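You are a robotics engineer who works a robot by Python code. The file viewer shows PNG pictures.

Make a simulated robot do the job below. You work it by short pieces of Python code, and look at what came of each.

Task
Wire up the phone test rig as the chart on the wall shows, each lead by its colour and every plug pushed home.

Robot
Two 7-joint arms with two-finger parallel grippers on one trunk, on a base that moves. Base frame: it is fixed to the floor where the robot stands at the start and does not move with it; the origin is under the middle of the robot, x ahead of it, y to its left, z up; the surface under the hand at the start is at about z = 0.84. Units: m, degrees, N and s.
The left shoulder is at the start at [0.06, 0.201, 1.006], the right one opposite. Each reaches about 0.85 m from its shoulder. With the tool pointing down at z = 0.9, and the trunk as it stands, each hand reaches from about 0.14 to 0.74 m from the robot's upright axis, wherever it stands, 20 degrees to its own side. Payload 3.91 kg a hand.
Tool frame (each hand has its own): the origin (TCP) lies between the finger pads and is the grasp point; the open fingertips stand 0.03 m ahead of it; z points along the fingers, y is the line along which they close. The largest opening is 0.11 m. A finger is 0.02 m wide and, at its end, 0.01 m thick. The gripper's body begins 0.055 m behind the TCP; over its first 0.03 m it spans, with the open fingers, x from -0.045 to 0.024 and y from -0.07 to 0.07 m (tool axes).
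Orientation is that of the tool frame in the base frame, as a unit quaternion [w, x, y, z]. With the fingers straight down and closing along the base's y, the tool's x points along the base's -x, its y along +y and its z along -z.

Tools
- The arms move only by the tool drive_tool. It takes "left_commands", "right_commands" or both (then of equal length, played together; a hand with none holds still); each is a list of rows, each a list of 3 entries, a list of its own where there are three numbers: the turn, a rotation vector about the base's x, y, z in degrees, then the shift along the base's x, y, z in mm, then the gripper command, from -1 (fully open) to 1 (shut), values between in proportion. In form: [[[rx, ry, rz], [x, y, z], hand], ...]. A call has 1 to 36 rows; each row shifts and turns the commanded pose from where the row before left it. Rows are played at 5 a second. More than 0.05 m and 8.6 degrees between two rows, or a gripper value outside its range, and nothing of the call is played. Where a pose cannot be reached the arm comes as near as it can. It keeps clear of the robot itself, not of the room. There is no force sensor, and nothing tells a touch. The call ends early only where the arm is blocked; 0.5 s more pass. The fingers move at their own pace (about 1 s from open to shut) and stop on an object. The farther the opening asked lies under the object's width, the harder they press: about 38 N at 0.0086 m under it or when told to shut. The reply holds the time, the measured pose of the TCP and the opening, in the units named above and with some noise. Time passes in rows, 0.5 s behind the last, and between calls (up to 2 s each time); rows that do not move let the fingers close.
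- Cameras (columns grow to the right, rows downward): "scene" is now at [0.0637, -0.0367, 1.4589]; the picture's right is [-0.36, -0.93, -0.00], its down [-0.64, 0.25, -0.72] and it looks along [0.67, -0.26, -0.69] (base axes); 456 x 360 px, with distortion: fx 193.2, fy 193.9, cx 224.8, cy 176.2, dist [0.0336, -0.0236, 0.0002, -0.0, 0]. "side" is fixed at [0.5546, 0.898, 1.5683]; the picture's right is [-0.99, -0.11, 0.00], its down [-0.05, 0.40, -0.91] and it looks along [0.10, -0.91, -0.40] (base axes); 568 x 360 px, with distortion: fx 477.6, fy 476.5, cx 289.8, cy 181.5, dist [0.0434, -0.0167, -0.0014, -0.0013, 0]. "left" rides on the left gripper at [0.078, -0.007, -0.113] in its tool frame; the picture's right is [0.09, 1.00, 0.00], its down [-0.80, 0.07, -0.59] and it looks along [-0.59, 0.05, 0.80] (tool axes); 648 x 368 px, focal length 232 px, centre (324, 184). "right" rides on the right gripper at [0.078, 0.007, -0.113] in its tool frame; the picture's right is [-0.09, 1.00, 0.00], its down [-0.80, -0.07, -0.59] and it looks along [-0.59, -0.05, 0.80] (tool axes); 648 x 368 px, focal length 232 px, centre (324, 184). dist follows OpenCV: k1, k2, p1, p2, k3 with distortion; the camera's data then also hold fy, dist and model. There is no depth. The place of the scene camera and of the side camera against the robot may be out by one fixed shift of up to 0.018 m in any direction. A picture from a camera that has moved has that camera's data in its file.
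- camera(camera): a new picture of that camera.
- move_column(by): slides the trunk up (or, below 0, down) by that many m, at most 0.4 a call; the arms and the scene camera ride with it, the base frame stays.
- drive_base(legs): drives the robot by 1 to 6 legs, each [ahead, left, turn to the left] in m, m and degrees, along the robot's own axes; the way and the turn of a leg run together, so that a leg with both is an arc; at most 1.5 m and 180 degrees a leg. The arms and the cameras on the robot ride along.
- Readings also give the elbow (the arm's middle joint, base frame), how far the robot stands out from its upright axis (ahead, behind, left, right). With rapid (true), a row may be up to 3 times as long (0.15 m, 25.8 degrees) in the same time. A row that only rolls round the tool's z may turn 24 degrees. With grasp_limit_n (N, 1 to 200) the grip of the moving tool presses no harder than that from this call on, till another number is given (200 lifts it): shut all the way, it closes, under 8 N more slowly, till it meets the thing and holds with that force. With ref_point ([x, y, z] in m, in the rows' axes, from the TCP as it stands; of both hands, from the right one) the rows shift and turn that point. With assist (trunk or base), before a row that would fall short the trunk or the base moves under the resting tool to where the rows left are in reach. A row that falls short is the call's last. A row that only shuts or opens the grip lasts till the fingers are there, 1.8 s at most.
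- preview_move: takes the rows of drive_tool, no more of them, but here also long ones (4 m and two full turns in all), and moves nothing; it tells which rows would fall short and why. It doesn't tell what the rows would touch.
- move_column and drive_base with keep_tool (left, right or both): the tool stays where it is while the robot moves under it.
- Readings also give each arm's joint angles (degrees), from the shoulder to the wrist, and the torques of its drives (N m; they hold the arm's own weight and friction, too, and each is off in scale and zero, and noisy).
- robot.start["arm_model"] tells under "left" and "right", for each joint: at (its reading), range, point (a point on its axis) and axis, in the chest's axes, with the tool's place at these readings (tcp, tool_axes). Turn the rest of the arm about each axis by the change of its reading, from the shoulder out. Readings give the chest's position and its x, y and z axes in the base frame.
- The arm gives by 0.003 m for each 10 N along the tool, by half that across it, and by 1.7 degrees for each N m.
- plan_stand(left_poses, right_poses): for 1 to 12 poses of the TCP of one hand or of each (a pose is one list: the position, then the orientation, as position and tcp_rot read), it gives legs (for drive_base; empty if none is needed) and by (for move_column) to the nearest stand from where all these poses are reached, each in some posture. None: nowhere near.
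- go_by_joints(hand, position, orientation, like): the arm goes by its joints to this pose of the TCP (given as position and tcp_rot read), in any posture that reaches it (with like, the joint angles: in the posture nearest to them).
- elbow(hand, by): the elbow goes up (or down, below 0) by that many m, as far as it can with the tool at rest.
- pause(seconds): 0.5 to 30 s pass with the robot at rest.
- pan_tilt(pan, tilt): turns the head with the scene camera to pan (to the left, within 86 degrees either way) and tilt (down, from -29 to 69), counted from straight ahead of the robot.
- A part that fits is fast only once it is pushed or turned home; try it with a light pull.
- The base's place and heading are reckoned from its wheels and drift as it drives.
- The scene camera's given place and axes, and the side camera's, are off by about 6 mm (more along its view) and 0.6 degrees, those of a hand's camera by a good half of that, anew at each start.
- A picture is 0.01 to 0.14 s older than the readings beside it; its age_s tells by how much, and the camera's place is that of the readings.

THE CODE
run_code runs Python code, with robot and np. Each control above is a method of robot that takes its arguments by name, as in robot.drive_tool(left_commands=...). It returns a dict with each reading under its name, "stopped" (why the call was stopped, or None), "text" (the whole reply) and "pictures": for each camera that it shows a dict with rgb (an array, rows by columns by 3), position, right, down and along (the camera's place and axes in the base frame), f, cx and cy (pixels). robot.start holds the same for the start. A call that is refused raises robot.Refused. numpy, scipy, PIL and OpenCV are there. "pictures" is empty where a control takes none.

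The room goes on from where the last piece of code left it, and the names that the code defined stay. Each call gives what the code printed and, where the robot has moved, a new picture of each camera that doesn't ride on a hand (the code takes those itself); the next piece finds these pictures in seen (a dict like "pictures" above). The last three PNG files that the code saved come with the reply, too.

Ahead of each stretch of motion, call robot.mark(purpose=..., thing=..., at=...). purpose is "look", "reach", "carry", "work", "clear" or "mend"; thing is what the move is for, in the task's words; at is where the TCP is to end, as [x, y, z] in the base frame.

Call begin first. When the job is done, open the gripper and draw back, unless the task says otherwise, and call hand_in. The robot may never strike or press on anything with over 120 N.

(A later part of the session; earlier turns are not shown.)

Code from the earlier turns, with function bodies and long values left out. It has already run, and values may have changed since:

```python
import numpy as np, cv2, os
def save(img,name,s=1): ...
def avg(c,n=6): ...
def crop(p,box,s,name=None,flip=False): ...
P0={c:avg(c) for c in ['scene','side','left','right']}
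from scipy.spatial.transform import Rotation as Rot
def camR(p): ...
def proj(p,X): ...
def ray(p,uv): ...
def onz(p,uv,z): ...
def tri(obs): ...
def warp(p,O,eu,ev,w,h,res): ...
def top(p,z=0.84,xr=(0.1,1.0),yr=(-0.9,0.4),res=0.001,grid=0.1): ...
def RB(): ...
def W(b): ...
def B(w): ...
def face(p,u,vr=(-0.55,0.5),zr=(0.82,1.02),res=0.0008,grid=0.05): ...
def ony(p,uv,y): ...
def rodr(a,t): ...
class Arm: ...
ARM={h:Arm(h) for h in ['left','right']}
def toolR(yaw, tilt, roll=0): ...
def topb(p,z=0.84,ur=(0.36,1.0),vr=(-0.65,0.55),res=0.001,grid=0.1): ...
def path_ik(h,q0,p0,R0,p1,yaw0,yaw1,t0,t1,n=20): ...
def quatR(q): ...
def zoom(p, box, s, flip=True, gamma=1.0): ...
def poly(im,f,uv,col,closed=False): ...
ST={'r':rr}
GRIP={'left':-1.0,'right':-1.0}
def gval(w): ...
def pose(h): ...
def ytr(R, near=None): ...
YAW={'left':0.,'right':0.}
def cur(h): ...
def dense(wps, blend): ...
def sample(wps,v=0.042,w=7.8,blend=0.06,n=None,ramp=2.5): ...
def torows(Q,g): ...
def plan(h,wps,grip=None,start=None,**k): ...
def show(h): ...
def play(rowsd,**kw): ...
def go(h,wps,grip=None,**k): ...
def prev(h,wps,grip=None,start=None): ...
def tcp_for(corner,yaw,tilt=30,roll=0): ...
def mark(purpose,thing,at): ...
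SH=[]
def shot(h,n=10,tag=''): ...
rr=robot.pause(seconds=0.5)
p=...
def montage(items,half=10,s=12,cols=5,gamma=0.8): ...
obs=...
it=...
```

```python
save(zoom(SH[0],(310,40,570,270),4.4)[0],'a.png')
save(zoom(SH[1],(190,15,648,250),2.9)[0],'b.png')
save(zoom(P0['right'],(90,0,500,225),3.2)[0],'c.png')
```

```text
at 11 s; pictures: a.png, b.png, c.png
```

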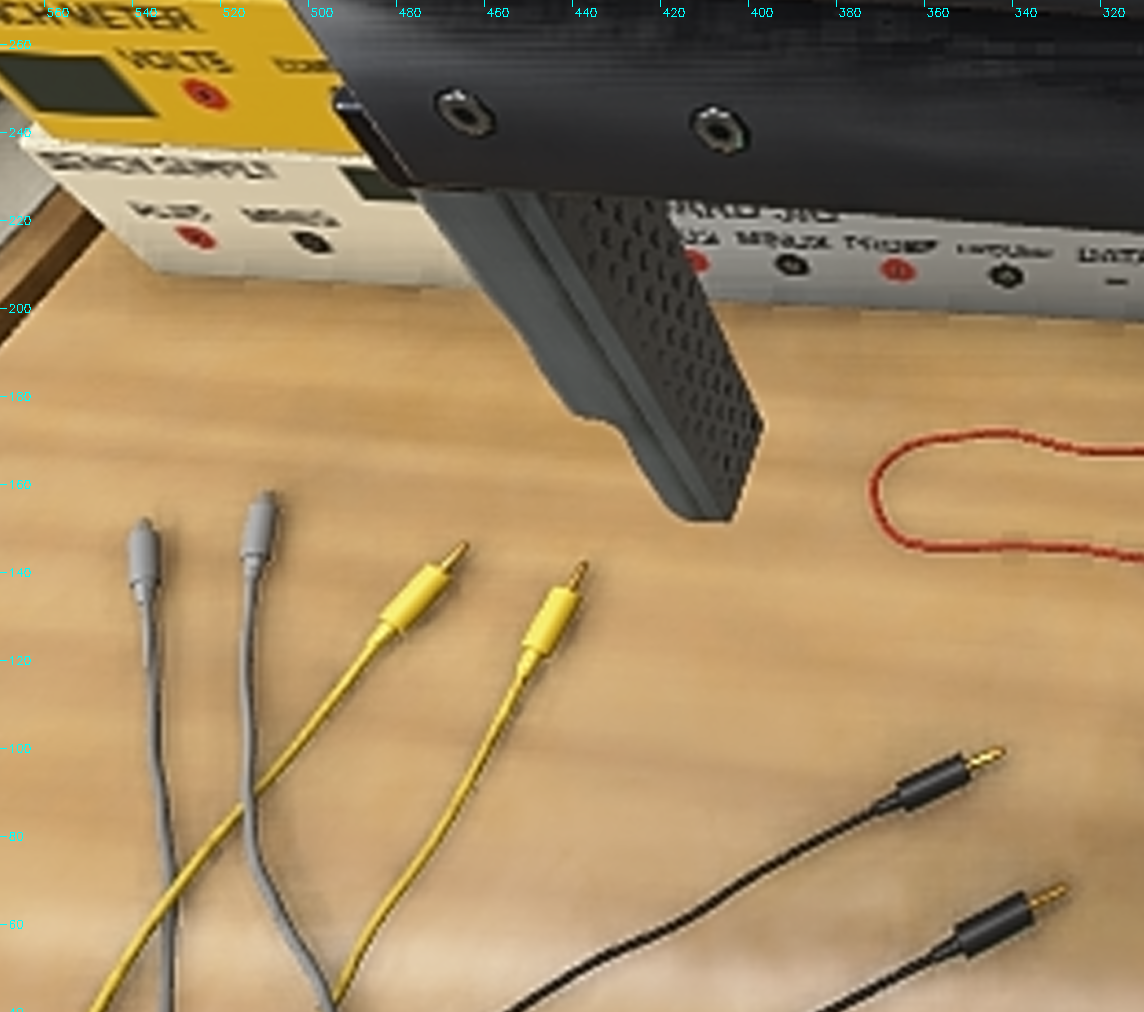

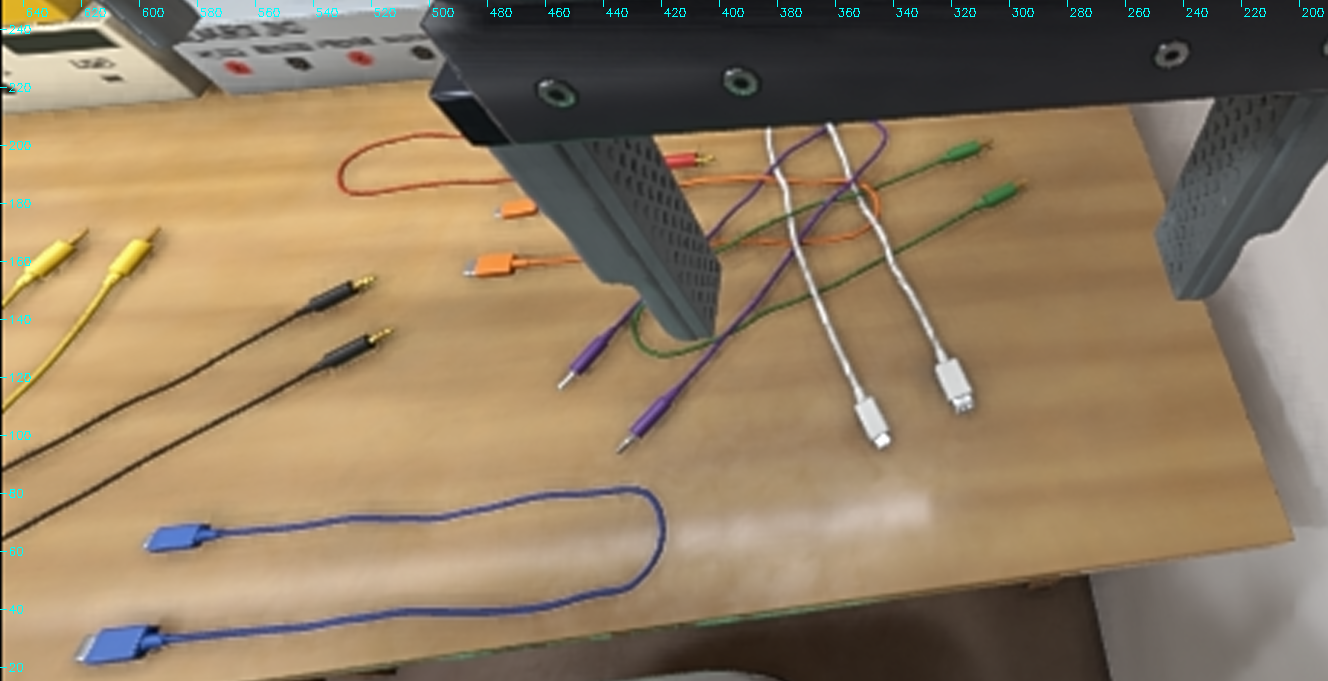

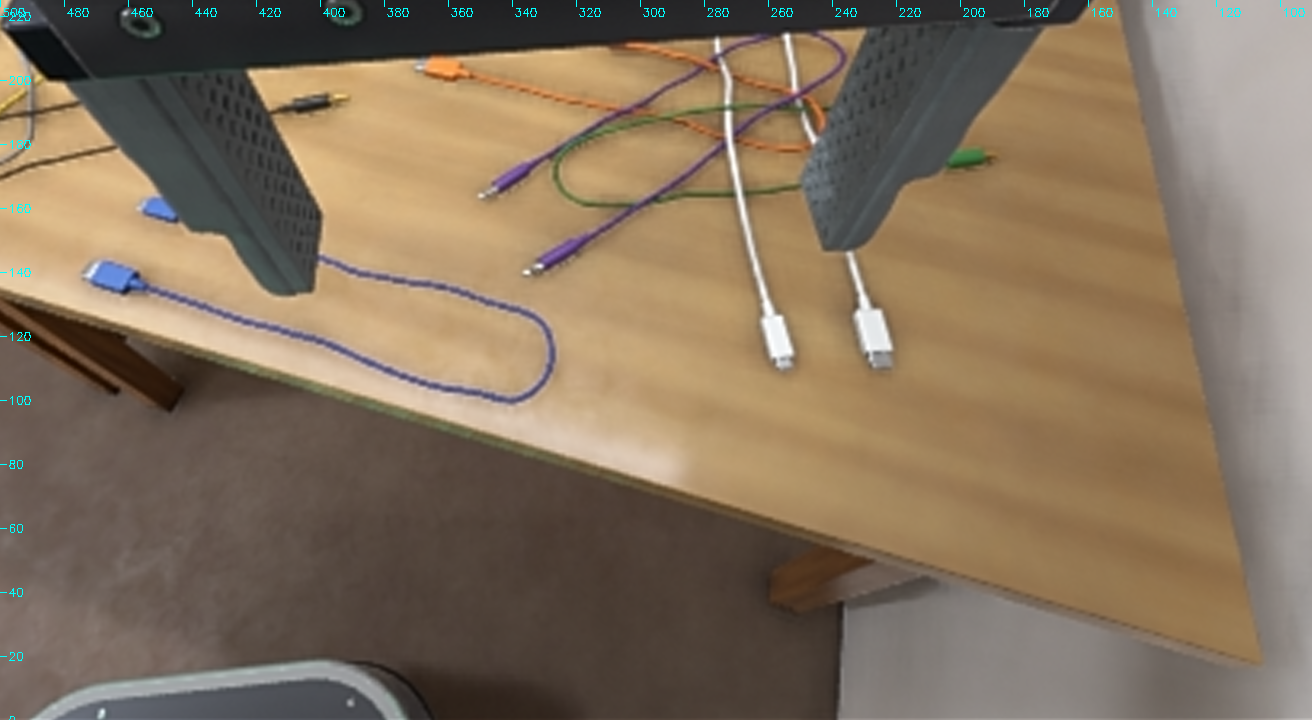

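```python
from scipy.optimize import least_squares
P0['left']['h']='left'; P0['right']['h']='right'
IM={'L0':P0['left'],'R0':P0['right'],'s0':SH[0],'s1':SH[1],'s3':SH[3]}
def zz(x1,y1,s): return lambda X,Y:(x1-X/s,y1-Y/s)
OB=[]
def add(im,z,d,sig=0.4):
    for k,v in d.items(): OB.append((im,k,np.array(z(*v) if z else v,float),sig))
add('s3',zz(330,230,4),{'red2':(276,547),'red2t':(272,453),'gn1':(417,132),'whA':(895,241),'whC':(1090,335),'tcorner':(917,120)})
add('s3',None,{'red1':(329.6,106.4),'red1t':(322,127.3),'pPOWER':(467.6,113.9),'BOARD':(418.5,155.5),'SCREEN':(388.8,180.7)})
add('L0',zz(300,260,4.4),{'red1':(958,390),'red2':(970,481),'red2t':(1038,506),'red1t':(1021,411),'orC':(652,432),'orA':(635,523),'bk2':(415,560),'blC':(205,748),'blA':(160,887),'pu1':(870,800),'pu1t':(827,838),'pu2':(1055,1015),'pu2t':(996,1053),'pPOWER':(873,205),'BOARD':(1002,241),'SCREEN':(1141,280),'OUT':(1284,320),'INPUT':(1131,102),'ye1':(55,240)})
add('s0',zz(330,230,4.4),{'orC':(182,459),'orA':(172,590),'red2t':(537,407),'gn2':(1085,480),'gn1':(1215,610),'pu1':(430,865),'pu1t':(394,938),'pPOWER':(345,119),'jDATA':(61,105),'AUDIO':(161,110),'tDATA':(914,147),'tPOWER':(1072,153)})
add('s0',zz(570,270,4.4),{'VOLTS':(205,95),'sPLUS':(195,237),'sMINUS':(312,242),'jMINUS':(791,264),'PROBE':(897,270),'GROUND':(1006,276),'gy2':(145,555),'gy1':(261,530),'ye2':(416,599),'ye1':(551,622),'bk1':(932,783),'bk2':(994,924),'bk1t':(999,752),'bk2t':(1063,890)})
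add('s1',zz(648,250,2.9),{'sUSB':(112,78),'jPLUS':(237,68),'jMINUS':(298,63),'PROBE':(360,58),'GROUND':(423,52),'ye2':(51,259),'ye1':(129,259),'bk1':(331,298),'bk2':(346,352),'bk1t':(372,280),'bk2t':(390,332),'orA':(495,265),'red2t':(711,159),'gn2':(963,152),'gn1':(997,196),'pu1':(589,356),'pu1t':(561,385),'pu2':(651,416),'pu2t':(621,449),'whC':(872,417),'whA':(953,379),'blC':(176,537),'blA':(118,644),'tcorner':(1293,541)})
add('R0',zz(500,225,3.2),{'bk2':(311,102),'bk2t':(346,97),'orA':(444,68),'pu1':(511,179),'pu1t':(481,195),'pu2':(559,254),'pu2t':(527,272),'whC':(777,336),'whA':(873,330),'blA':(115,277),'gn1':(966,158),'tcorner':(1262,663)})
# gripper-fixed points
def screws(p,guess):
    out=[]
    for g in guess:
        x,y=int(round(g[0])),int(round(g[1])); im=p['rgb'][y-9:y+10,x-9:x+10].mean(2)
        big=cv2.resize(im.astype(np.float32),None,fx=8,fy=8,interpolation=cv2.INTER_CUBIC)
        th=(np.median(big)+np.percentile(big,95))/2
        ys,xs=np.mgrid[:big.shape[0],:big.shape[1]]
        out.append(None)
    return out
GF={'left':{'sa':zz(570,270,4.4)(466,114),'sb':zz(570,270,4.4)(719,131),'sc':zz(300,260,4.4)(187,129),'sd':zz(300,260,4.4)(472,147)},
    'right':{'sa':zz(648,250,2.9)(557,94),'sb':zz(648,250,2.9)(740,82),'sc':zz(648,250,2.9)(1170,54),'sd':(186.0,235.7)}}
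FT={'left':[(0.1099,(396.7,173.5),(246.8,160.5),(404.5,152),(244.5,136.8))],'right':[(0.1101,(400,158),(249.3,169),(402.5,133),(242.0,147.2))]}
print(GF)
# nominal mounts (camera axes as rows in tool frame)
def nommount(h):
    s=1 if h=='left' else -1
    R=np.array([[0.0872*s,0.9962,0],[-0.8012,0.0701*s,-0.5943],[-0.592,0.0518*s,0.8043]]); u,_,vt=np.linalg.svd(R)
    return u@vt,np.array([0.078,-0.0068*s,-0.113])
def toolpose_from_cam(p):
    Rm,tm=nommount(p['h']); R=camR(p).T@Rm; return p['position']-R@tm,R
def runBA(IM,OB,free_f=True,sp=0.001,sr=0.1,verbose=True):
    names=sorted({o[1] for o in OB}); cnt={n:[o for o in OB if o[1]==n] for n in names}
    names=[n for n in names if len(cnt[n])>=2]
    X0=np.array([tri([(IM[o[0]],o[2]) for o in cnt[n]])[0] for n in names])
    ims=list(IM); ob=[o for o in OB if o[1] in names]
    ii=np.array([ims.index(o[0]) for o in ob]); ni=np.array([names.index(o[1]) for o in ob]); uv=np.array([o[2] for o in ob]); sg=np.array([o[3] for o in ob])
    TP=[toolpose_from_cam(IM[k]) for k in ims]
    def unpack(x):
        M={h:(Rot.from_rotvec(x[7*i:7*i+3]).as_matrix()@nommount(h)[0],nommount(h)[1]+x[7*i+3:7*i+6],232.5*(1+x[7*i+6])) for i,h in enumerate(['left','right'])}
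        d=x[14:17]; sc=x[17:21]; ft=x[21:24]; zt=x[24]; E=x[25:25+6*len(ims)].reshape(-1,6); X=x[25+6*len(ims):].reshape(-1,3)
        return M,d,sc,ft,zt,E,X
    def cams(x):
        M,d,sc,ft,zt,E,X=unpack(x); out=[]
        for k,(t,R),e in zip(ims,TP,E):
            t=t+e[:3]; R=Rot.from_rotvec(e[3:]).as_matrix()@R
            if k in('L0','R0'):
                Rz=Rot.from_euler('z',d[2]).as_matrix(); t=Rz@t+[d[0],d[1],0]; R=Rz@R
            Rm,tm,f=M[IM[k]['h']]; out.append((Rm@R.T,t+R@tm,f))
        return out
    def res(x):
        M,d,sc,ft,zt,E,X=unpack(x); C=cams(x)
        Rs=np.array([c[0] for c in C])[ii]; ts=np.array([c[1] for c in C])[ii]; fs=np.array([c[2] for c in C])[ii]
        c=np.einsum('nij,nj->ni',Rs,X[ni]-ts); r=[(((c[:,:2]/c[:,2:])*fs[:,None]+[323.5,183.5]-uv)/sg[:,None]).ravel()]
        for h in M:
            Rm,tm,f=M[h]; pr=lambda P:(lambda c:c[:2]/c[2]*f+[323.5,183.5])(Rm@(np.array(P)-tm))
            for k,y in (('sa',sc[2]),('sb',sc[3]),('sc',-sc[3]),('sd',-sc[2])): r.append((pr([sc[0],y,sc[1]])-GF[h][k])/0.3)
            for w,a,b,c2,d2 in FT[h]:
                r+=[(pr([-ft[0],w/2+ft[2],ft[1]])-a)/0.7,(pr([-ft[0],-w/2-ft[2],ft[1]])-b)/0.7,(pr([ft[0],w/2+ft[2],ft[1]])-c2)/0.7,(pr([ft[0],-w/2-ft[2],ft[1]])-d2)/0.7]
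        r+=[x[0:3]/0.02,x[3:6]/0.004,x[7:10]/0.02,x[10:13]/0.004,np.array([x[6],x[13]])/(0.01 if free_f else 1e-5),d/[0.01,0.01,0.02],(E[:,:3]/sp).ravel(),(E[:,3:]/np.radians(sr)).ravel(),[(sc[0]-0.024)/0.001,(ft[1]-0.03)/0.001,ft[2]/0.0005]]
        for n,hh in (('red1',.0055),('red2',.0055),('bk1',.0055),('bk2',.0055),('ye1',.0055),('ye2',.0055),('gn1',.0055),('gn2',.0055),('tcorner',0),('orA',.004),('blA',.004),('whA',.004)):
            if n in names: r.append([(X[names.index(n),2]-zt-hh)/0.001])
        return np.concatenate(r)
    x0=np.r_[np.zeros(17),[0.024,-0.063,0.044,0.025],[0.009,0.03,0],0.84,np.zeros(6*len(ims)),X0.ravel()]
    s=least_squares(res,x0,loss='soft_l1',f_scale=1.5,x_scale='jac')
    M,d,sc,ft,zt,E,X=unpack(s.x)
    sd=np.sqrt(np.diag(np.linalg.pinv(s.jac.T@s.jac)))
    if verbose:
        for i,h in enumerate(M): print(h,'rot',np.round(np.degrees(s.x[7*i:7*i+3]),2),'t',np.round(s.x[7*i+3:7*i+6]*1000,1),'f',round(M[h][2],1),'sd',np.round(np.degrees(sd[7*i:7*i+3]),2),np.round(sd[7*i+3:7*i+7]*1000,1))
        print('base',np.round(d,4),'screw',np.round(sc,4),'ft',np.round(ft,4),'zt',round(zt,4),round(sd[24],4)); print({k:np.round(np.r_[e[:3]*1000,np.degrees(e[3:])],2).tolist() for k,e in zip(ims,E)})
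        rr=s.fun[:2*len(ob)].reshape(-1,2)*sg[:,None]; print('rms',np.sqrt((rr**2).mean()),[(o[0],o[1],np.round(e,1).tolist()) for o,e in zip(ob,rr) if np.abs(e).max()>0.9]); print('grip res',np.round(s.fun[2*len(ob):2*len(ob)+32],1))
    return M,dict(zip(names,X)),dict(zip(ims,cams(s.x))),zt
M,PT,CC,ZT=runBA(IM,OB)
print({k:np.round(B(v),4).tolist() for k,v in PT.items()})
```

```text
{'left': {'sa': (464.0909090909091, 244.0909090909091), 'sb': (406.5909090909091, 240.22727272727272), 'sc': (257.5, 230.6818181818182), 'sd': (192.72727272727275, 226.5909090909091)}, 'right': {'sa': (455.9310344827586, 217.58620689655172), 'sb': (392.8275862068965, 221.72413793103448), 'sc': (244.55172413793105, 231.3793103448276), 'sd': (186.0, 235.7)}}
left rot [-0.09 -0.5   0.41] t [ 3.  -2.2 -0. ] f 231.8 sd [0.15 0.11 0.07] [0.9 0.3 1.4 4.7]
right rot [ 0.02 -0.48 -0.2 ] t [ 1.6 -0.6 -2.1] f 232.0 sd [0.16 0.12 0.08] [0.9 0.2 1.4 4.6]
base [ 0.0014 -0.0003  0.0077] screw [ 0.0235 -0.0626  0.0442  0.0243] ft [0.0093 0.0301 0.    ] zt 0.8381 0.0015
{'L0': [-0.05, 0.41, -0.52, 0.01, 0.02, -0.02], 'R0': [0.06, -0.41, 1.05, -0.01, 0.01, 0.0], 's0': [-0.41, -0.61, -0.51, 0.07, -0.0, -0.07], 's1': [-0.08, 0.41, -0.44, -0.08, 0.01, 0.05], 's3': [0.49, 0.18, 0.57, -0.02, 0.03, 0.02]}
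rms 0.253517038367873 []
grip res [ 0.6 -0.3 -0.4  0.2 -0.3  0.1  0.4 -0.1  0.1 -0.2 -0.3  0.8 -0.3 -0.9
 -0.9  0.6  0.2  0.2 -0.2  0.2 -0.3  0.5  0.2 -1.1 -0.5 -0.7  0.3  0.2
  0.3  0.9  0.3 -0.6]
{'BOARD': [0.8834, -0.228, 0.8705], 'GROUND': [0.883, 0.012, 0.869], 'PROBE': [0.8818, 0.0654, 0.8692], 'SCREEN': [0.8862, -0.2837, 0.8687], 'bk1': [0.6521, 0.0113, 0.8435], 'bk1t': [0.6653, -0.0117, 0.8429], 'bk2': [0.6075, -0.0182, 0.8444], 'bk2t': [0.6207, -0.0404, 0.8424], 'blA': [0.4463, 0.0352, 0.8422], 'blC': [0.4983, 0.0351, 0.8413], 'gn1': [0.6921, -0.4793, 0.8435], 'gn2': [0.7395, -0.4568, 0.8441], 'jMINUS': [0.8814, 0.1178, 0.8691], 'orA': [0.6681, -0.0983, 0.8423], 'orC': [0.7202, -0.102, 0.8417], 'pPOWER': [0.882, -0.1754, 0.8712], 'pu1': [0.5885, -0.1819, 0.8411], 'pu1t': [0.5682, -0.1677, 0.8419], 'pu2': [0.5422, -0.2311, 0.8422], 'pu2t': [0.5235, -0.215, 0.8404], 'red1': [0.8062, -0.223, 0.8433], 'red1t': [0.8057, -0.2475, 0.8449], 'red2': [0.7539, -0.2237, 0.8434], 'red2t': [0.7543, -0.2487, 0.8442], 'tcorner': [0.4331, -0.6128, 0.8368], 'whA': [0.5459, -0.426, 0.8425], 'whC': [0.5265, -0.3718, 0.8422], 'ye1': [0.7019, 0.1773, 0.8439], 'ye2': [0.7073, 0.2367, 0.8435]}
at 11 s; pictures: none, as the robot has not moved
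```

```python
def cal(p,dE=None):
    # calibrated camera in the BENCH frame
    t,R=toolpose_from_cam(p); t=B(t); R=RB().T@R
    if dE is None: dE=p.get('dE',np.zeros(6))
    t=t+dE[:3]; R=Rot.from_rotvec(dE[3:]).as_matrix()@R
    Rm,tm,f=M[p['h']]; C=Rm@R.T
    return dict(position=t+R@tm,right=C[0],down=C[1],along=C[2],f=f,cx=323.5,cy=183.5,rgb=p['rgb'],tcp=t,R=R,h=p['h'])
def circ(x,r,n=32):
    a=np.linspace(0,2*np.pi,n,endpoint=False); return np.stack([np.full(n,x),r*np.cos(a),r*np.sin(a)],1)
def rect(x,w,h): return np.array([[x,w/2,h/2],[x,-w/2,h/2],[x,-w/2,-h/2],[x,w/2,-h/2]])
PM={'ban':dict(round=True,Lb=0.025,Wb=0.011,Hb=0.011,Lp=0.014,Wp=0.004,Hp=0.004)}
def plugparts(m):
    sec=(lambda x,w,h:circ(x,w/2)) if m['round'] else rect
    return [(sec(0,m['Wb'],m['Hb']),sec(-m['Lb'],m['Wb'],m['Hb'])),(sec(0,m['Wp'],m['Hp']),sec(m['Lp'],m['Wp'],m['Hp']))]
def plugR(yaw,pitch=0,roll=0): return Rot.from_euler('ZYX',[yaw,-pitch,roll],degrees=True).as_matrix()
def drawplug(im,f,c,m,o,R,col=(0,255,0)):
    for k,(a,b) in enumerate(plugparts(m)):
        A=proj(c,a@R.T+o); Bb=proj(c,b@R.T+o)
        hull=cv2.convexHull((np.vstack([A,Bb])*100).astype(np.int32))[:,0]/100.
        poly(im,f,hull,col,True)
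        if k==0: poly(im,f,Bb,col,True)
def drawfingers(im,f,c,w,col=(0,200,255)):
    for sy in (1,-1):
        X=np.array([[0.0093,sy*w/2,0.0],[0.0093,sy*w/2,0.03],[-0.0093,sy*w/2,0.03],[-0.0093,sy*w/2,0.0]])@c['R'].T+c['tcp']; poly(im,f,proj(c,X),col)
SH[3]['dE']=np.r_[B([0.00049,0.00018,0.00057]),B(np.radians([-0.02,0.03,0.02]))]
c=cal(SH[3]); print(c['tcp'],ytr(c['R']))
im,f=zoom(c,(245,65,365,175),10,gamma=0.8)
drawplug(im,f,c,PM['ban'],np.array([0.8061,-0.2355,0.8436]),plugR(-91))
drawplug(im,f,c,PM['ban'],np.array([0.7541,-0.2362,0.8436]),plugR(-89))
drawfingers(im,f,c,0.0344)
save(im,'a.png')
```

```text
[ 0.80241465 -0.20906252  0.9138788 ] (np.float64(-81.89827444079194), np.float64(29.97482110927122), np.float64(-0.18623489937668422))
at 11 s; pictures: a.png
```

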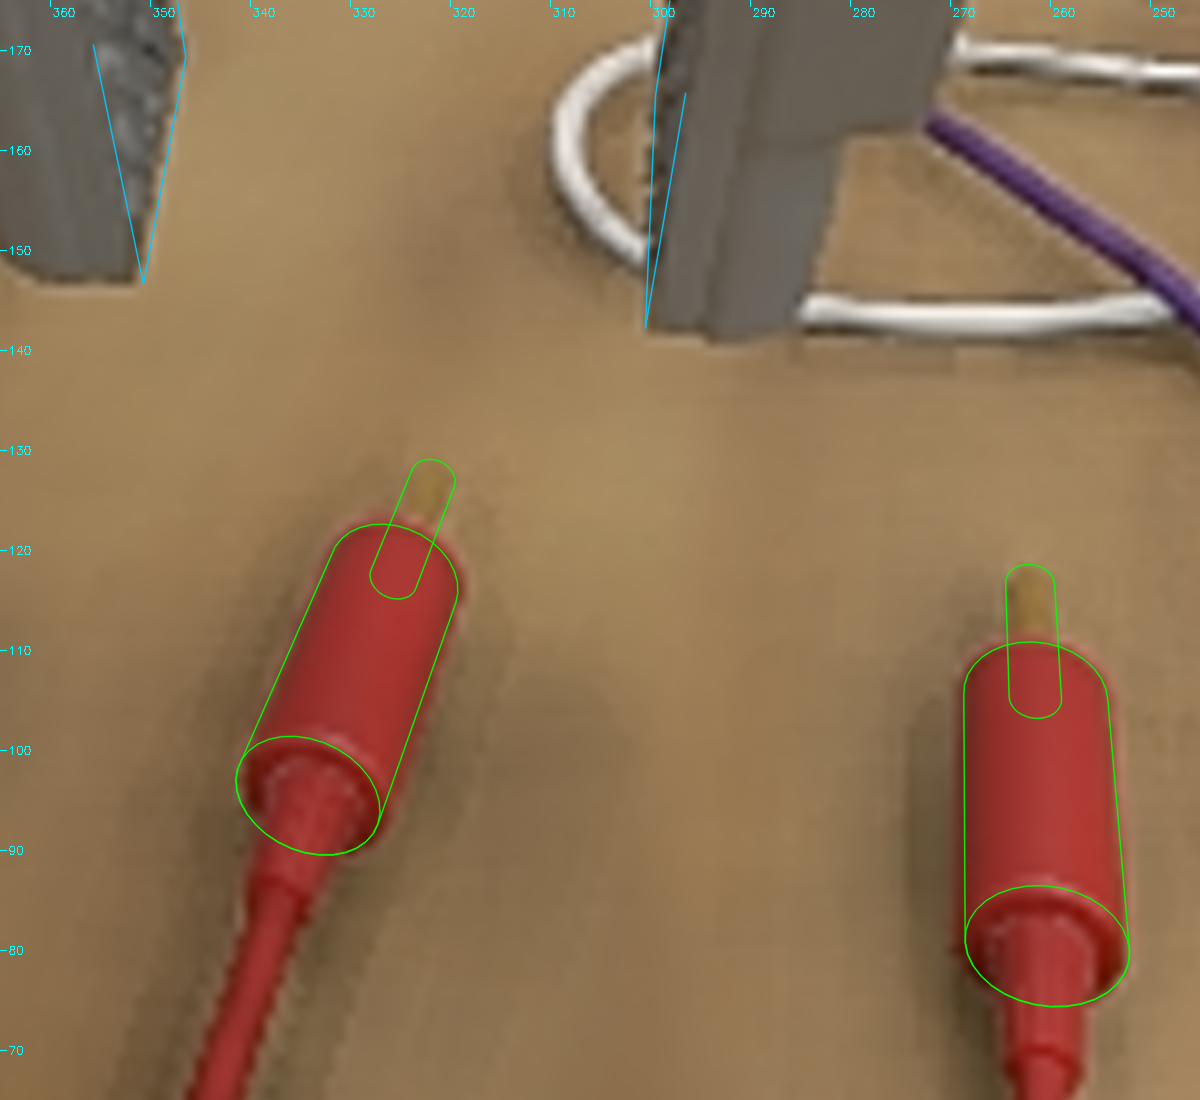

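```python
PM['ban'].update(Lb=0.026,Wb=0.0115,Hb=0.0115)
LOW=np.array([0.0093,0,0.03])
def est(p):
    c=cal(p); return np.r_[c['tcp'],ytr(c['R'],YAW[p['h']])]
LOG=[]
def run(h,start,wps,grip=None,tail=None,**k):
    Q,rows=plan(h,wps,grip,start=start,**k)
    if tail: rows+=[[[0,0,0],[0,0,0],g] for g in tail]
    c0=cur(h); r=play({h:rows}); YAW[h]=Q[-1,3]; show(h)
    print('  rows',len(rows),'reading move - commanded (mm,deg)',np.round(((cur(h)-c0)-(Q[-1]-Q[0]))*[1000,1000,1000,1,1,1],2))
    return Q[-1]
def cmp(p,tgt):
    p0=dict(p); p0['dE']=np.zeros(6); k=np.array([1000,1000,1000,1,1,1])
    print('  cam-tgt',np.round((est(p0)-tgt)*k,2),' read-tgt',np.round((cur(p['h'])-tgt)*k,2))
s=est(SH[3]); g=tcp_for([0.8065,-0.2147,0.8386],-90)
prev('left',[g],start=s)
tg=run('left',s,[g+[0,0,0.015,0,0,0],g],tail=[GRIP['left'],1.0],v=0.02,blend=0.01)
p=shot('left',12,'grasp red1'); cmp(p,tg)
c=cal(p); im,f=zoom(c,(265,110,385,210),10,gamma=0.7)
drawplug(im,f,c,PM['ban'],np.array([0.8062,-0.2358,0.8438]),plugR(-90))
drawfingers(im,f,c,ST['r']['left_opening']); save(im,'a.png')
save(zoom(p,(0,0,648,368),2)[0],'b.png')
```

```text
every row is in reach
left pos [ 0.8046 -0.211   0.8704] ytr [-90.1   29.99   0.14] open 0.0101 q [-22.8, 83.4, 23.0, 28.3, -15.4, 64.9, -58.6] elbow [0.561 0.086 1.086] chest z 1.0084 t 13.3
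  rows 7 reading move - commanded (mm,deg) [-1.43 -1.24 -0.35  0.11  0.09  0.1 ]
shot 4 left grasp red1 mount [ 0.0785 -0.007  -0.1141]
  cam-tgt [-1.98 -2.32  2.05 -0.01  0.06  0.07]  read-tgt [-1.94 -3.28  1.17 -0.1  -0.01  0.14]
at 13 s; pictures: scene, side, a.png, b.png
```

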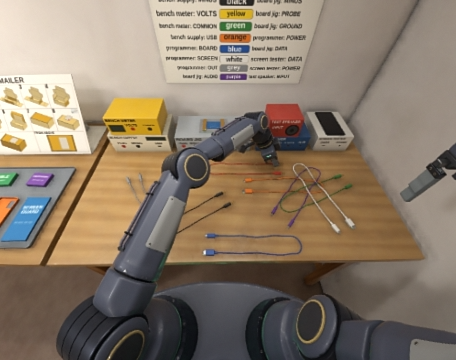

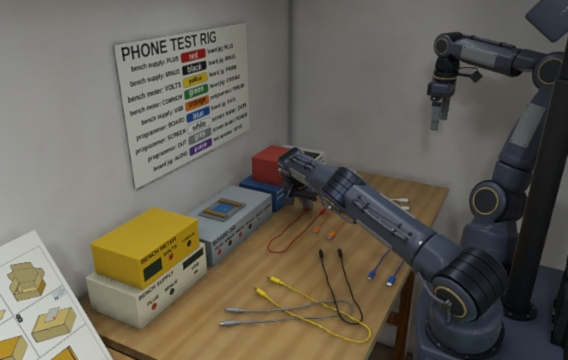

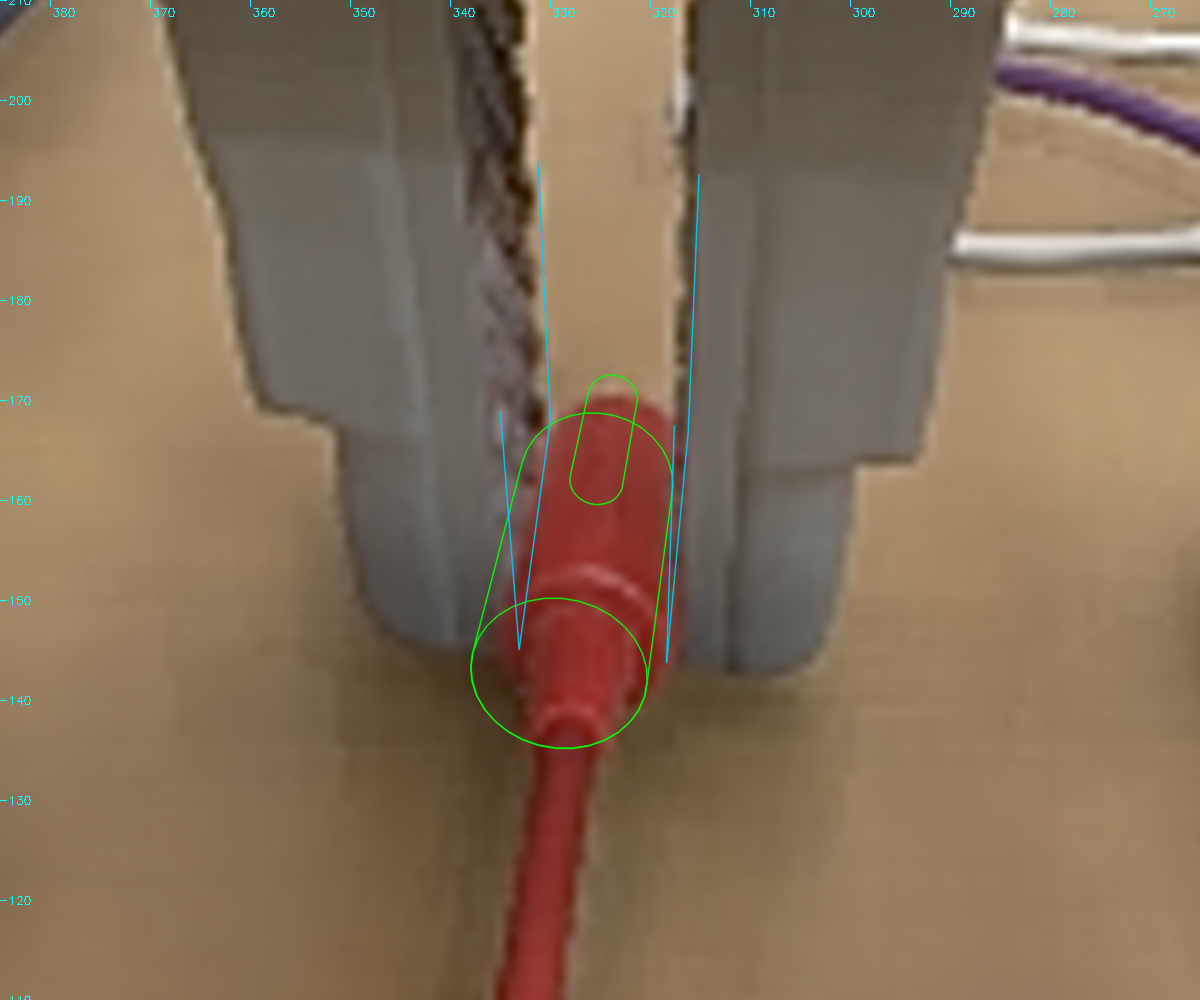

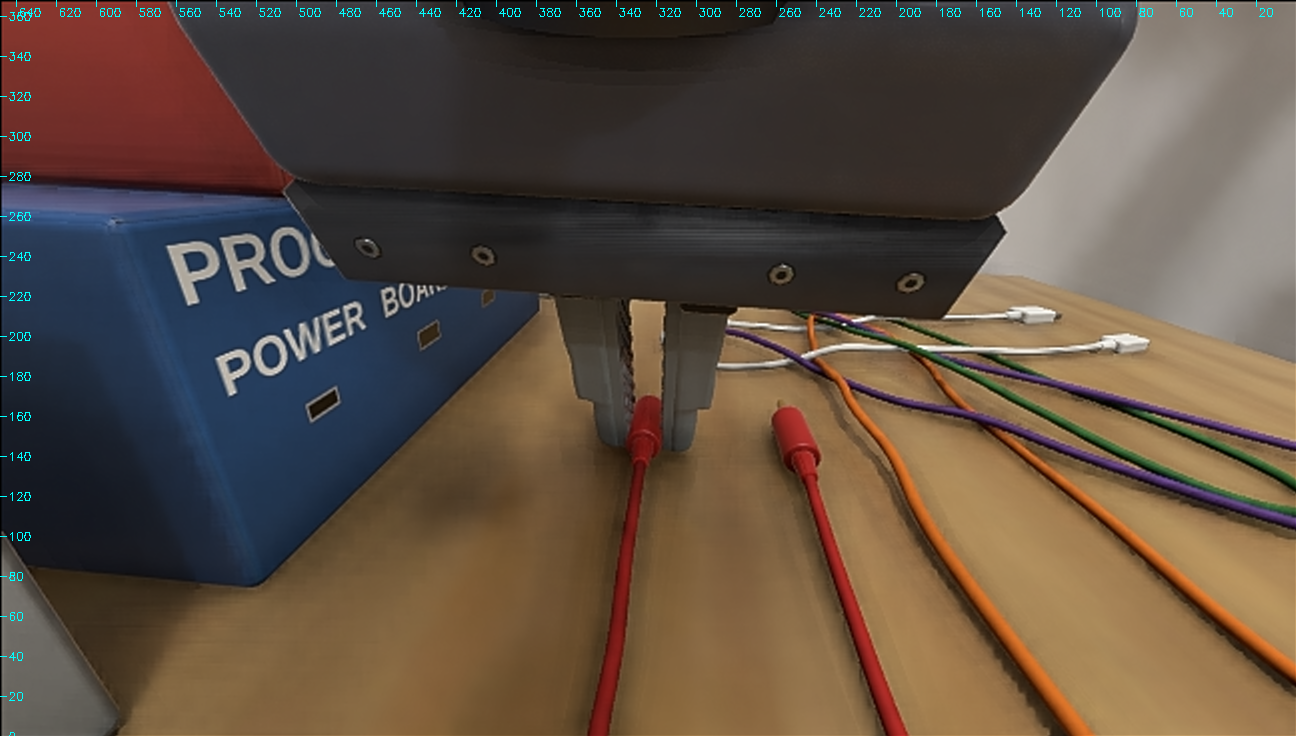

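```python
c=cal(SH[4])
it=[(SH[4],proj(c,B(PT[k])),k) for k in ['pPOWER','BOARD','red2','red2t','whA','whC']]
c3=cal(SH[3])
it+=[(SH[3],proj(c3,B(PT[k])),k) for k in ['pPOWER','BOARD','red2','red2t','whA','whC']]
save(montage(it,half=18,s=6,cols=6),'a.png')
print([np.round(i[1],1) for i in it])
im,f=zoom(SH[4],(305,130,345,185),20,gamma=1)
x=im.astype(float); ch=np.clip((x[...,2]/(x[...,0]+1)-0.2)*600,0,255).astype(np.uint8)
save(np.hstack([im,np.dstack([ch]*3)]),'b.png')
```

```text
[array([490.3, 164.4]), array([435.6, 199.4]), array([251.6, 146.8]), array([258.2, 164.9]), array([132.5, 210.2]), array([ 86.2, 195.8]), array([467.7, 113.9]), array([418.5, 155.5]), array([261. ,  93.4]), array([261.8, 116.1]), array([106.6, 170. ]), array([ 57.7, 146.4])]
at 13 s; pictures: a.png, b.png
```

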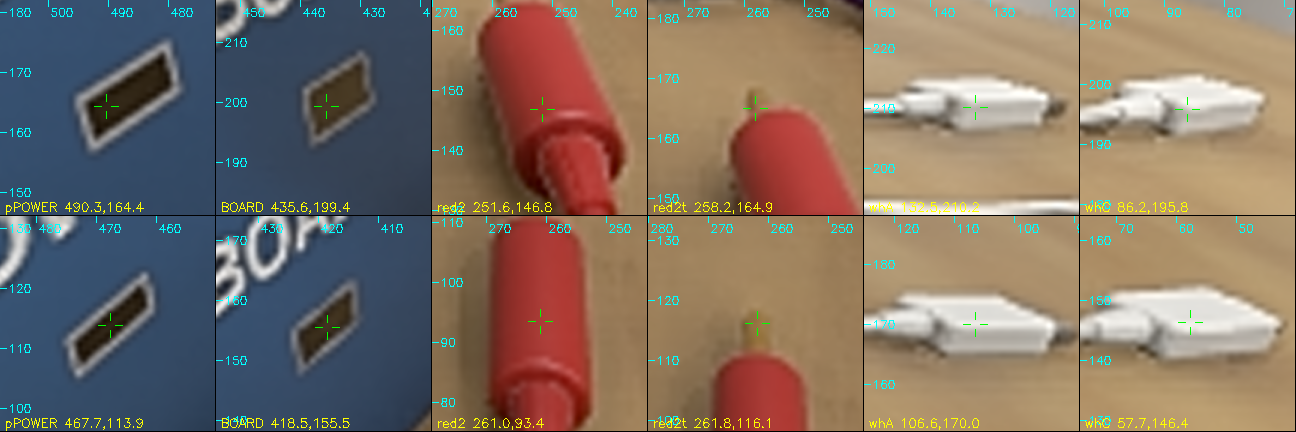

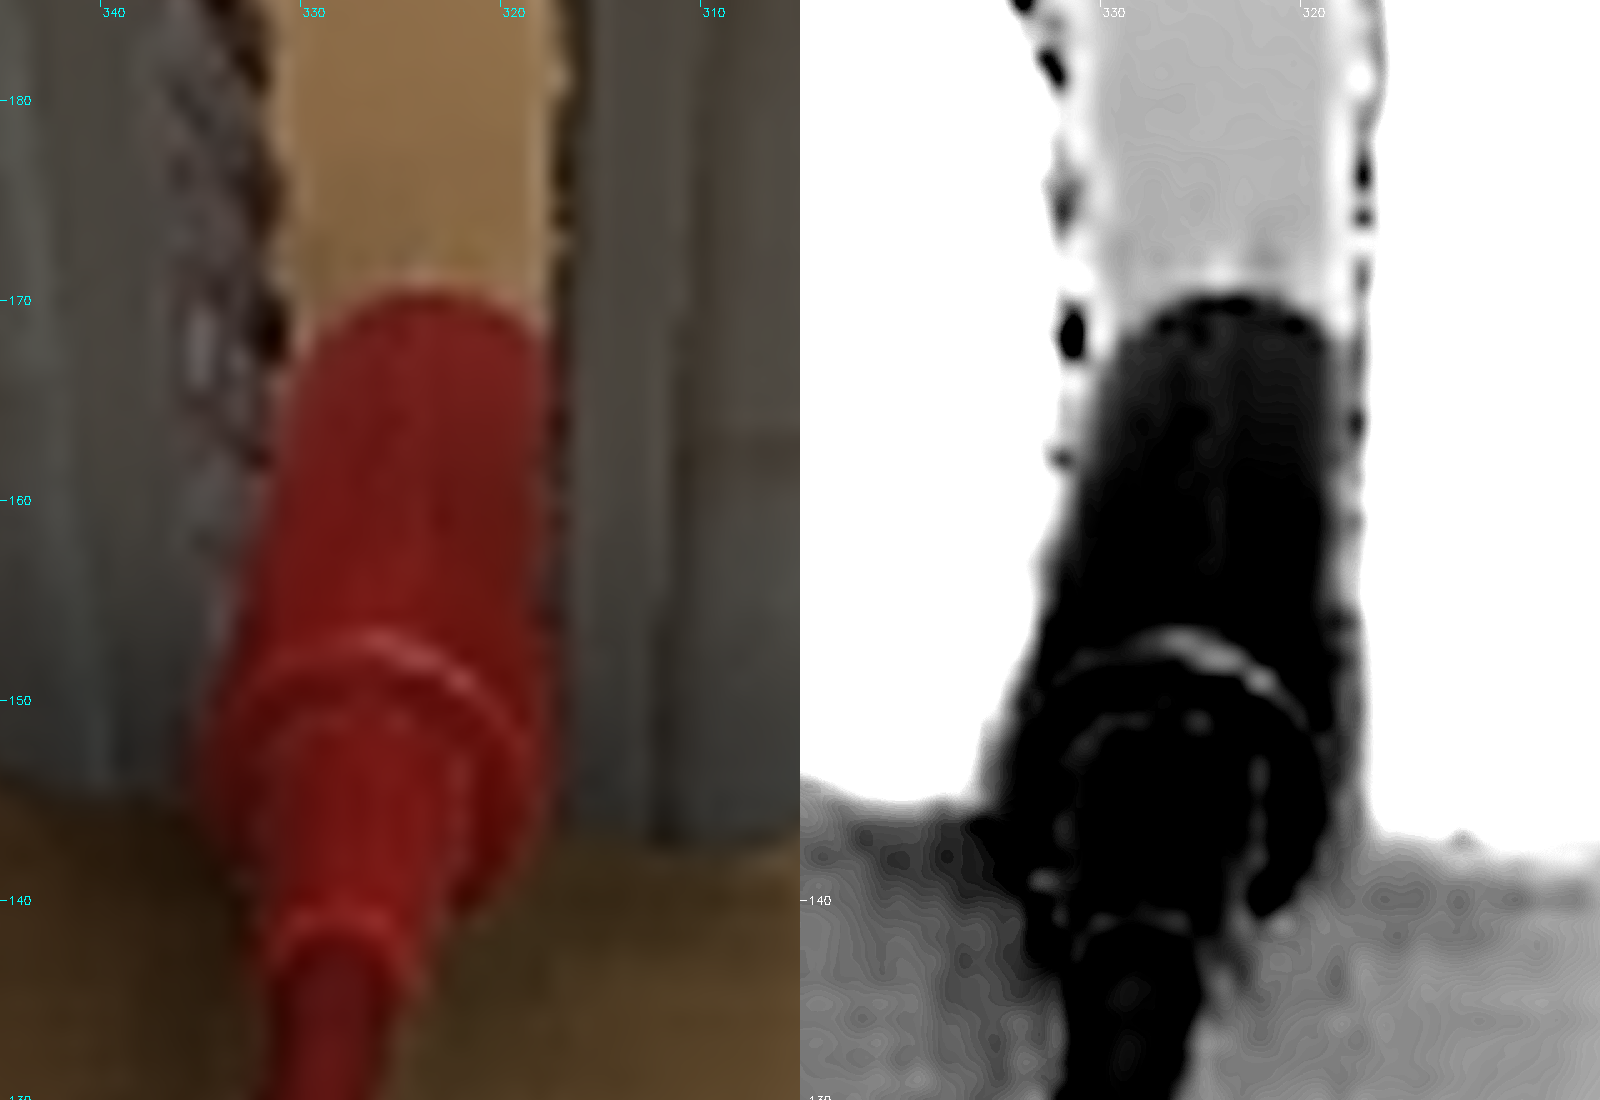

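```python
def tcp_plug(shoulder,hand_off,yaw=0,tilt=30):
    # hand_off: plug shoulder in tool frame
    return np.r_[np.asarray(shoulder)-toolR(yaw,tilt)@hand_off,yaw,tilt,0]
def nomoff(d=0.021,hh=0.0055,tilt=30): return LOW+toolR(0,tilt).T@np.array([d,0,hh])
off=nomoff()
s=0.5*(est(SH[4])+tg)
pre=tcp_plug([0.881-0.014-0.035,0.170,0.876],off)
mark('carry','red lead',tcp_plug([0.881,0.170,0.869],off))
w1=s+[-0.01,0.01,0.06,3,0,0]; w2=np.r_[0.765,0.10,0.945,-15,30,0]
tg=run('left',s,[w1,w2,pre])
p=shot('left',12,'pre jPLUS'); cmp(p,tg)
save(zoom(p,(0,0,648,368),2)[0],'a.png')
save(zoom(p,(265,120,385,220),10,gamma=0.8)[0],'b.png')
```

```text
left pos [0.8039 0.1695 0.9017] ytr [-0.18 30.01  0.37] open 0.0101 q [-22.7, 41.2, -24.3, 92.0, -17.0, 21.5, 17.4] elbow [0.46  0.203 1.274] chest z 1.0084 t 16.9
  rows 15 reading move - commanded (mm,deg) [ 0.81  1.6   0.42 -0.09  0.06  0.26]
shot 5 left pre jPLUS mount [ 0.0795 -0.006  -0.1125]
  cam-tgt [-1.12  0.32 -0.52 -0.12  0.07  0.24]  read-tgt [-0.14 -0.51  0.57 -0.18  0.01  0.37]
at 17 s; pictures: scene, side, a.png, b.png
```

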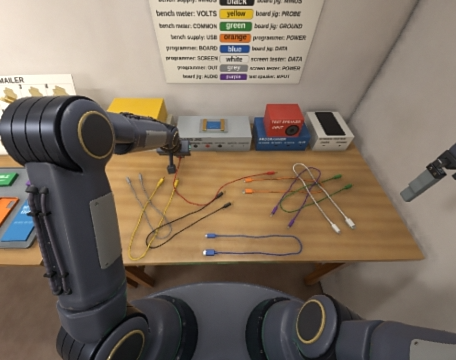

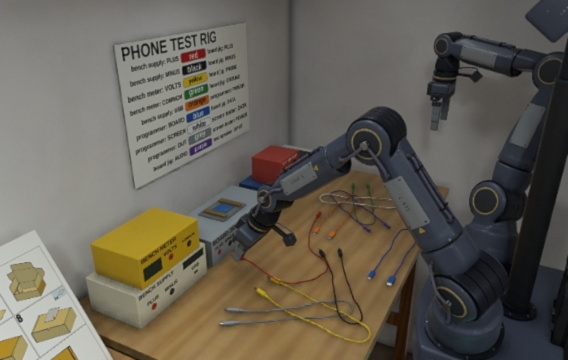

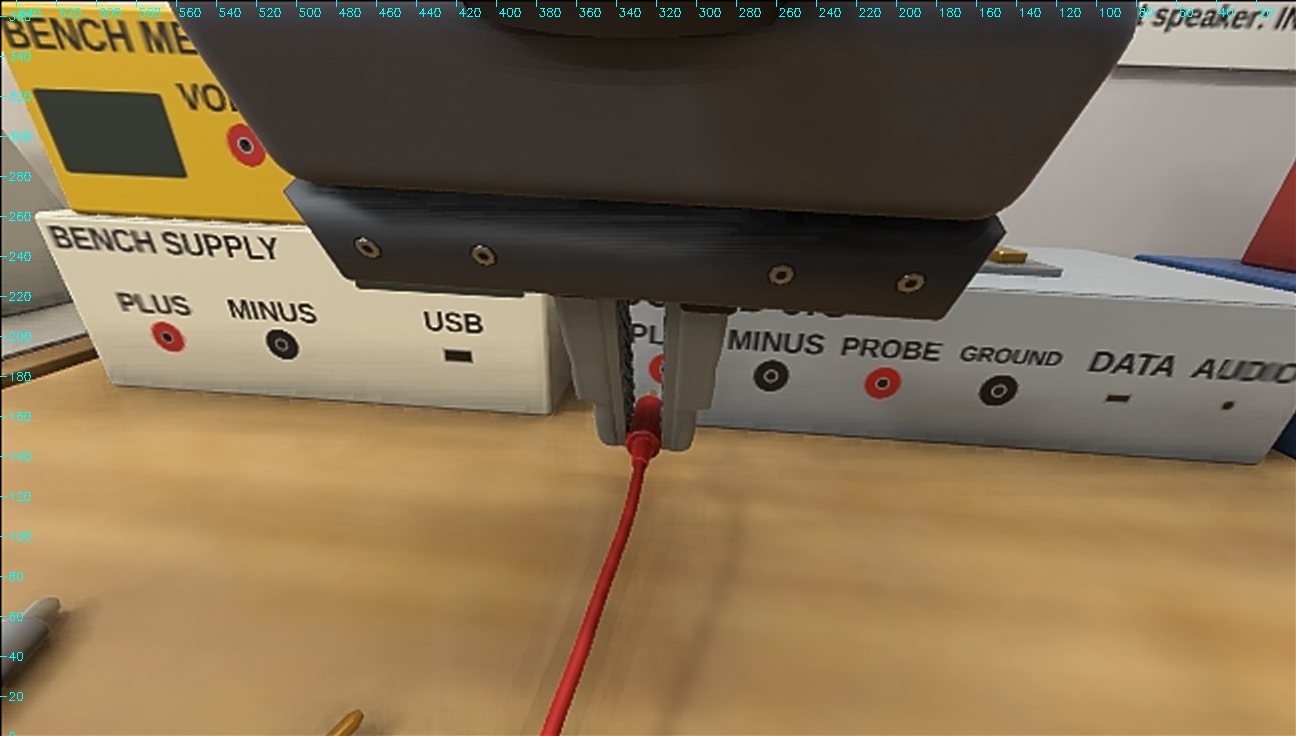

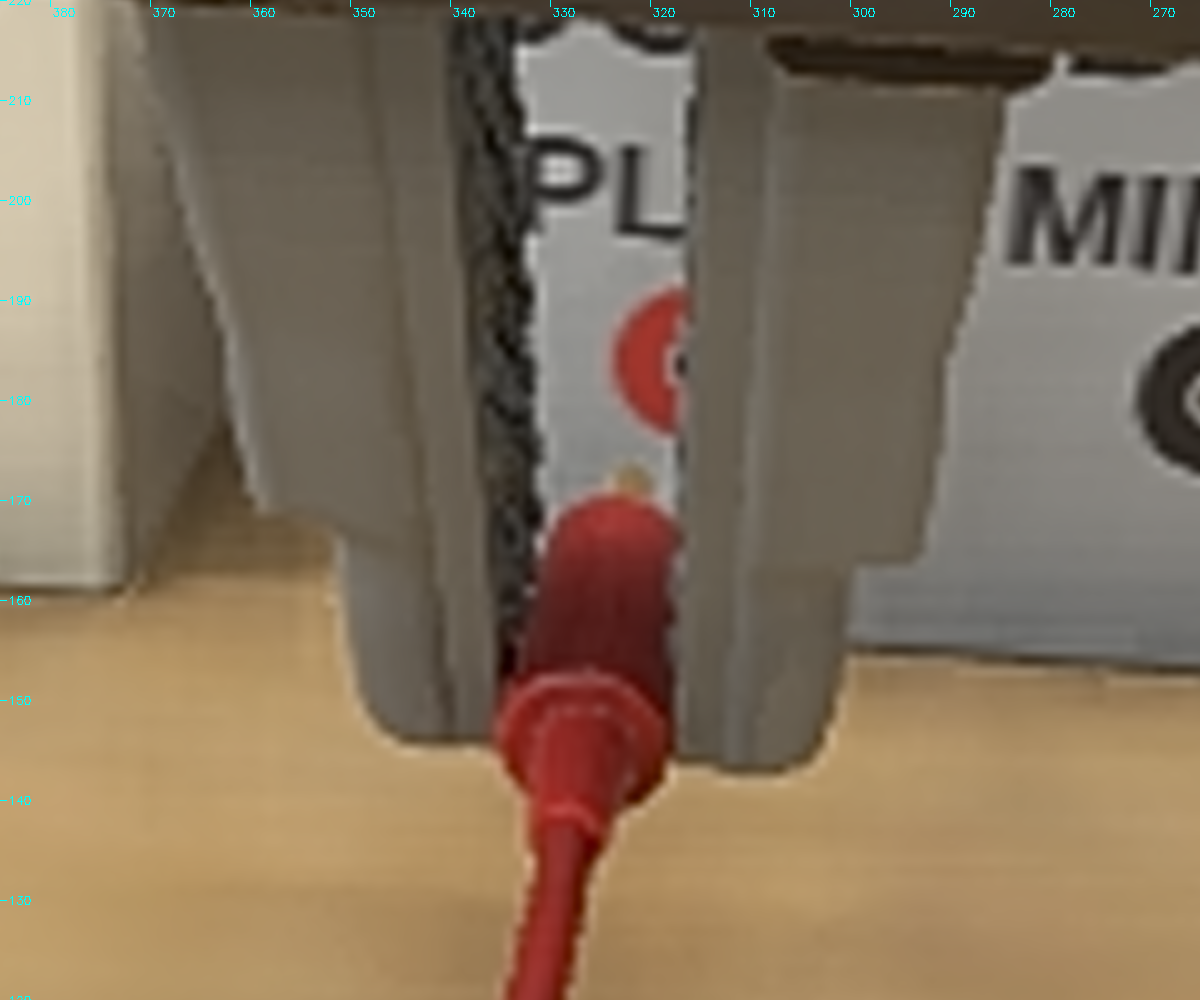

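```python
from scipy.sparse import lil_matrix
BODY={'left':np.array([(570,368),(512,280),(506,270),(476,226),(173,206),(142,252),(72,345),(72,368)]),
      'right':np.array([(574,368),(574,340),(505,250),(504,216),(482,196),(160,216),(134,256),(134,270),(80,360),(80,368)])}
def validmask(p):
    m=np.full(p['rgb'].shape[:2],255,np.uint8); cv2.fillPoly(m,[BODY[p['h']].astype(np.int32)],0)
    c=cal(p); w=p['rd'][p['h']+'_opening'] if 'rd' in p else 0.11
    for sy in (1,-1):
        X=np.array([[x,sy*(w/2+y),z] for x in(-.0105,.0105) for y,z in((-0.0005,.031),(.0115,.031),(0.019,0.005),(-0.0005,-0.055),(.024,-0.055))])@c['R'].T+c['tcp']
        cv2.fillConvexPoly(m,cv2.convexHull(np.round(proj(c,X)).astype(np.int32)),0)
    if w<0.02: cv2.rectangle(m,(312,0),(340,178),0,-1)
    m[:3]=0;m[-3:]=0;m[:,:3]=0;m[:,-3:]=0
    return cv2.erode(m,np.ones((3,3),np.uint8))
BOX={'supply':dict(u=0.881,a=0.,v=(0.225,0.462),z=(0.845,0.918)),'meter':dict(u=0.885,a=0.,v=(0.245,0.445),z=(0.925,1.0)),'jig':dict(u=0.882,a=0.,v=(-0.118,0.2),z=(0.845,0.912)),
     'prog':dict(u=0.883,a=0.,v=(-0.365,-0.15),z=(0.845,0.915)),'spk':dict(u=0.886,a=0.,v=(-0.32,-0.185),z=(0.922,0.995)),'test':dict(u=0.883,a=0.,v=(-0.555,-0.405),z=(0.845,0.913))}
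def onface(b,v,z):
    bx=BOX[b]; v=np.asarray(v,float); return np.stack(np.broadcast_arrays(bx['u']-bx['a']*(v-np.mean(bx['v'])),v,z),-1)
def hit(c,uv,b):
    bx=BOX[b]; n=np.array([1,bx['a'],0]); d=ray(c,uv); o=np.array([bx['u'],np.mean(bx['v']),0])
    return c['position']+d*((o-c['position'])@n)/(d@n)
RES=0.0005
def rectf(c,b,v0,z0,hv,hz,mask=None,img=None):
    vs=v0-np.arange(-hv,hv+1)*RES; zs=z0-np.arange(-hz,hz+1)*RES
    m=np.nan_to_num(proj(c,onface(b,vs[None,:],zs[:,None])),nan=-50).astype(np.float32)
    im=cv2.remap(c['rgb'].astype(np.float32) if img is None else img,m[...,0],m[...,1],cv2.INTER_CUBIC)
    return im,(None if mask is None else cv2.remap(mask,m[...,0],m[...,1],cv2.INTER_NEAREST))
def fview(p,vr,zr=(0.83,1.0),b='jig',s=1):
    c=cal(p); return np.clip(rectf(c,b,np.mean(vr),np.mean(zr),int((vr[1]-vr[0])/2/RES),int((zr[1]-zr[0])/2/RES))[0],0,255).astype(np.uint8)
im=fview(SH[5],(-0.15,0.5))
for v in np.arange(-0.1,0.5,0.05):
    x=int((0.5-v)/RES); cv2.line(im,(x,0),(x,10),(0,255,255)); cv2.putText(im,'%.2f'%v,(x,22),0,0.4,(0,255,255))
for z in np.arange(0.84,1,0.02):
    y=int((1-z)/RES); cv2.line(im,(0,y),(10,y),(0,255,255)); cv2.putText(im,'%.2f'%z,(12,y),0,0.4,(0,255,255))
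mm=np.hstack([(p['rgb']*(validmask(p)[...,None]/510+0.5)) for p in (SH[5],SH[1])])
save(im,'a.png'); save(mm,'b.png')
```

```text
at 17 s; pictures: a.png, b.png
```

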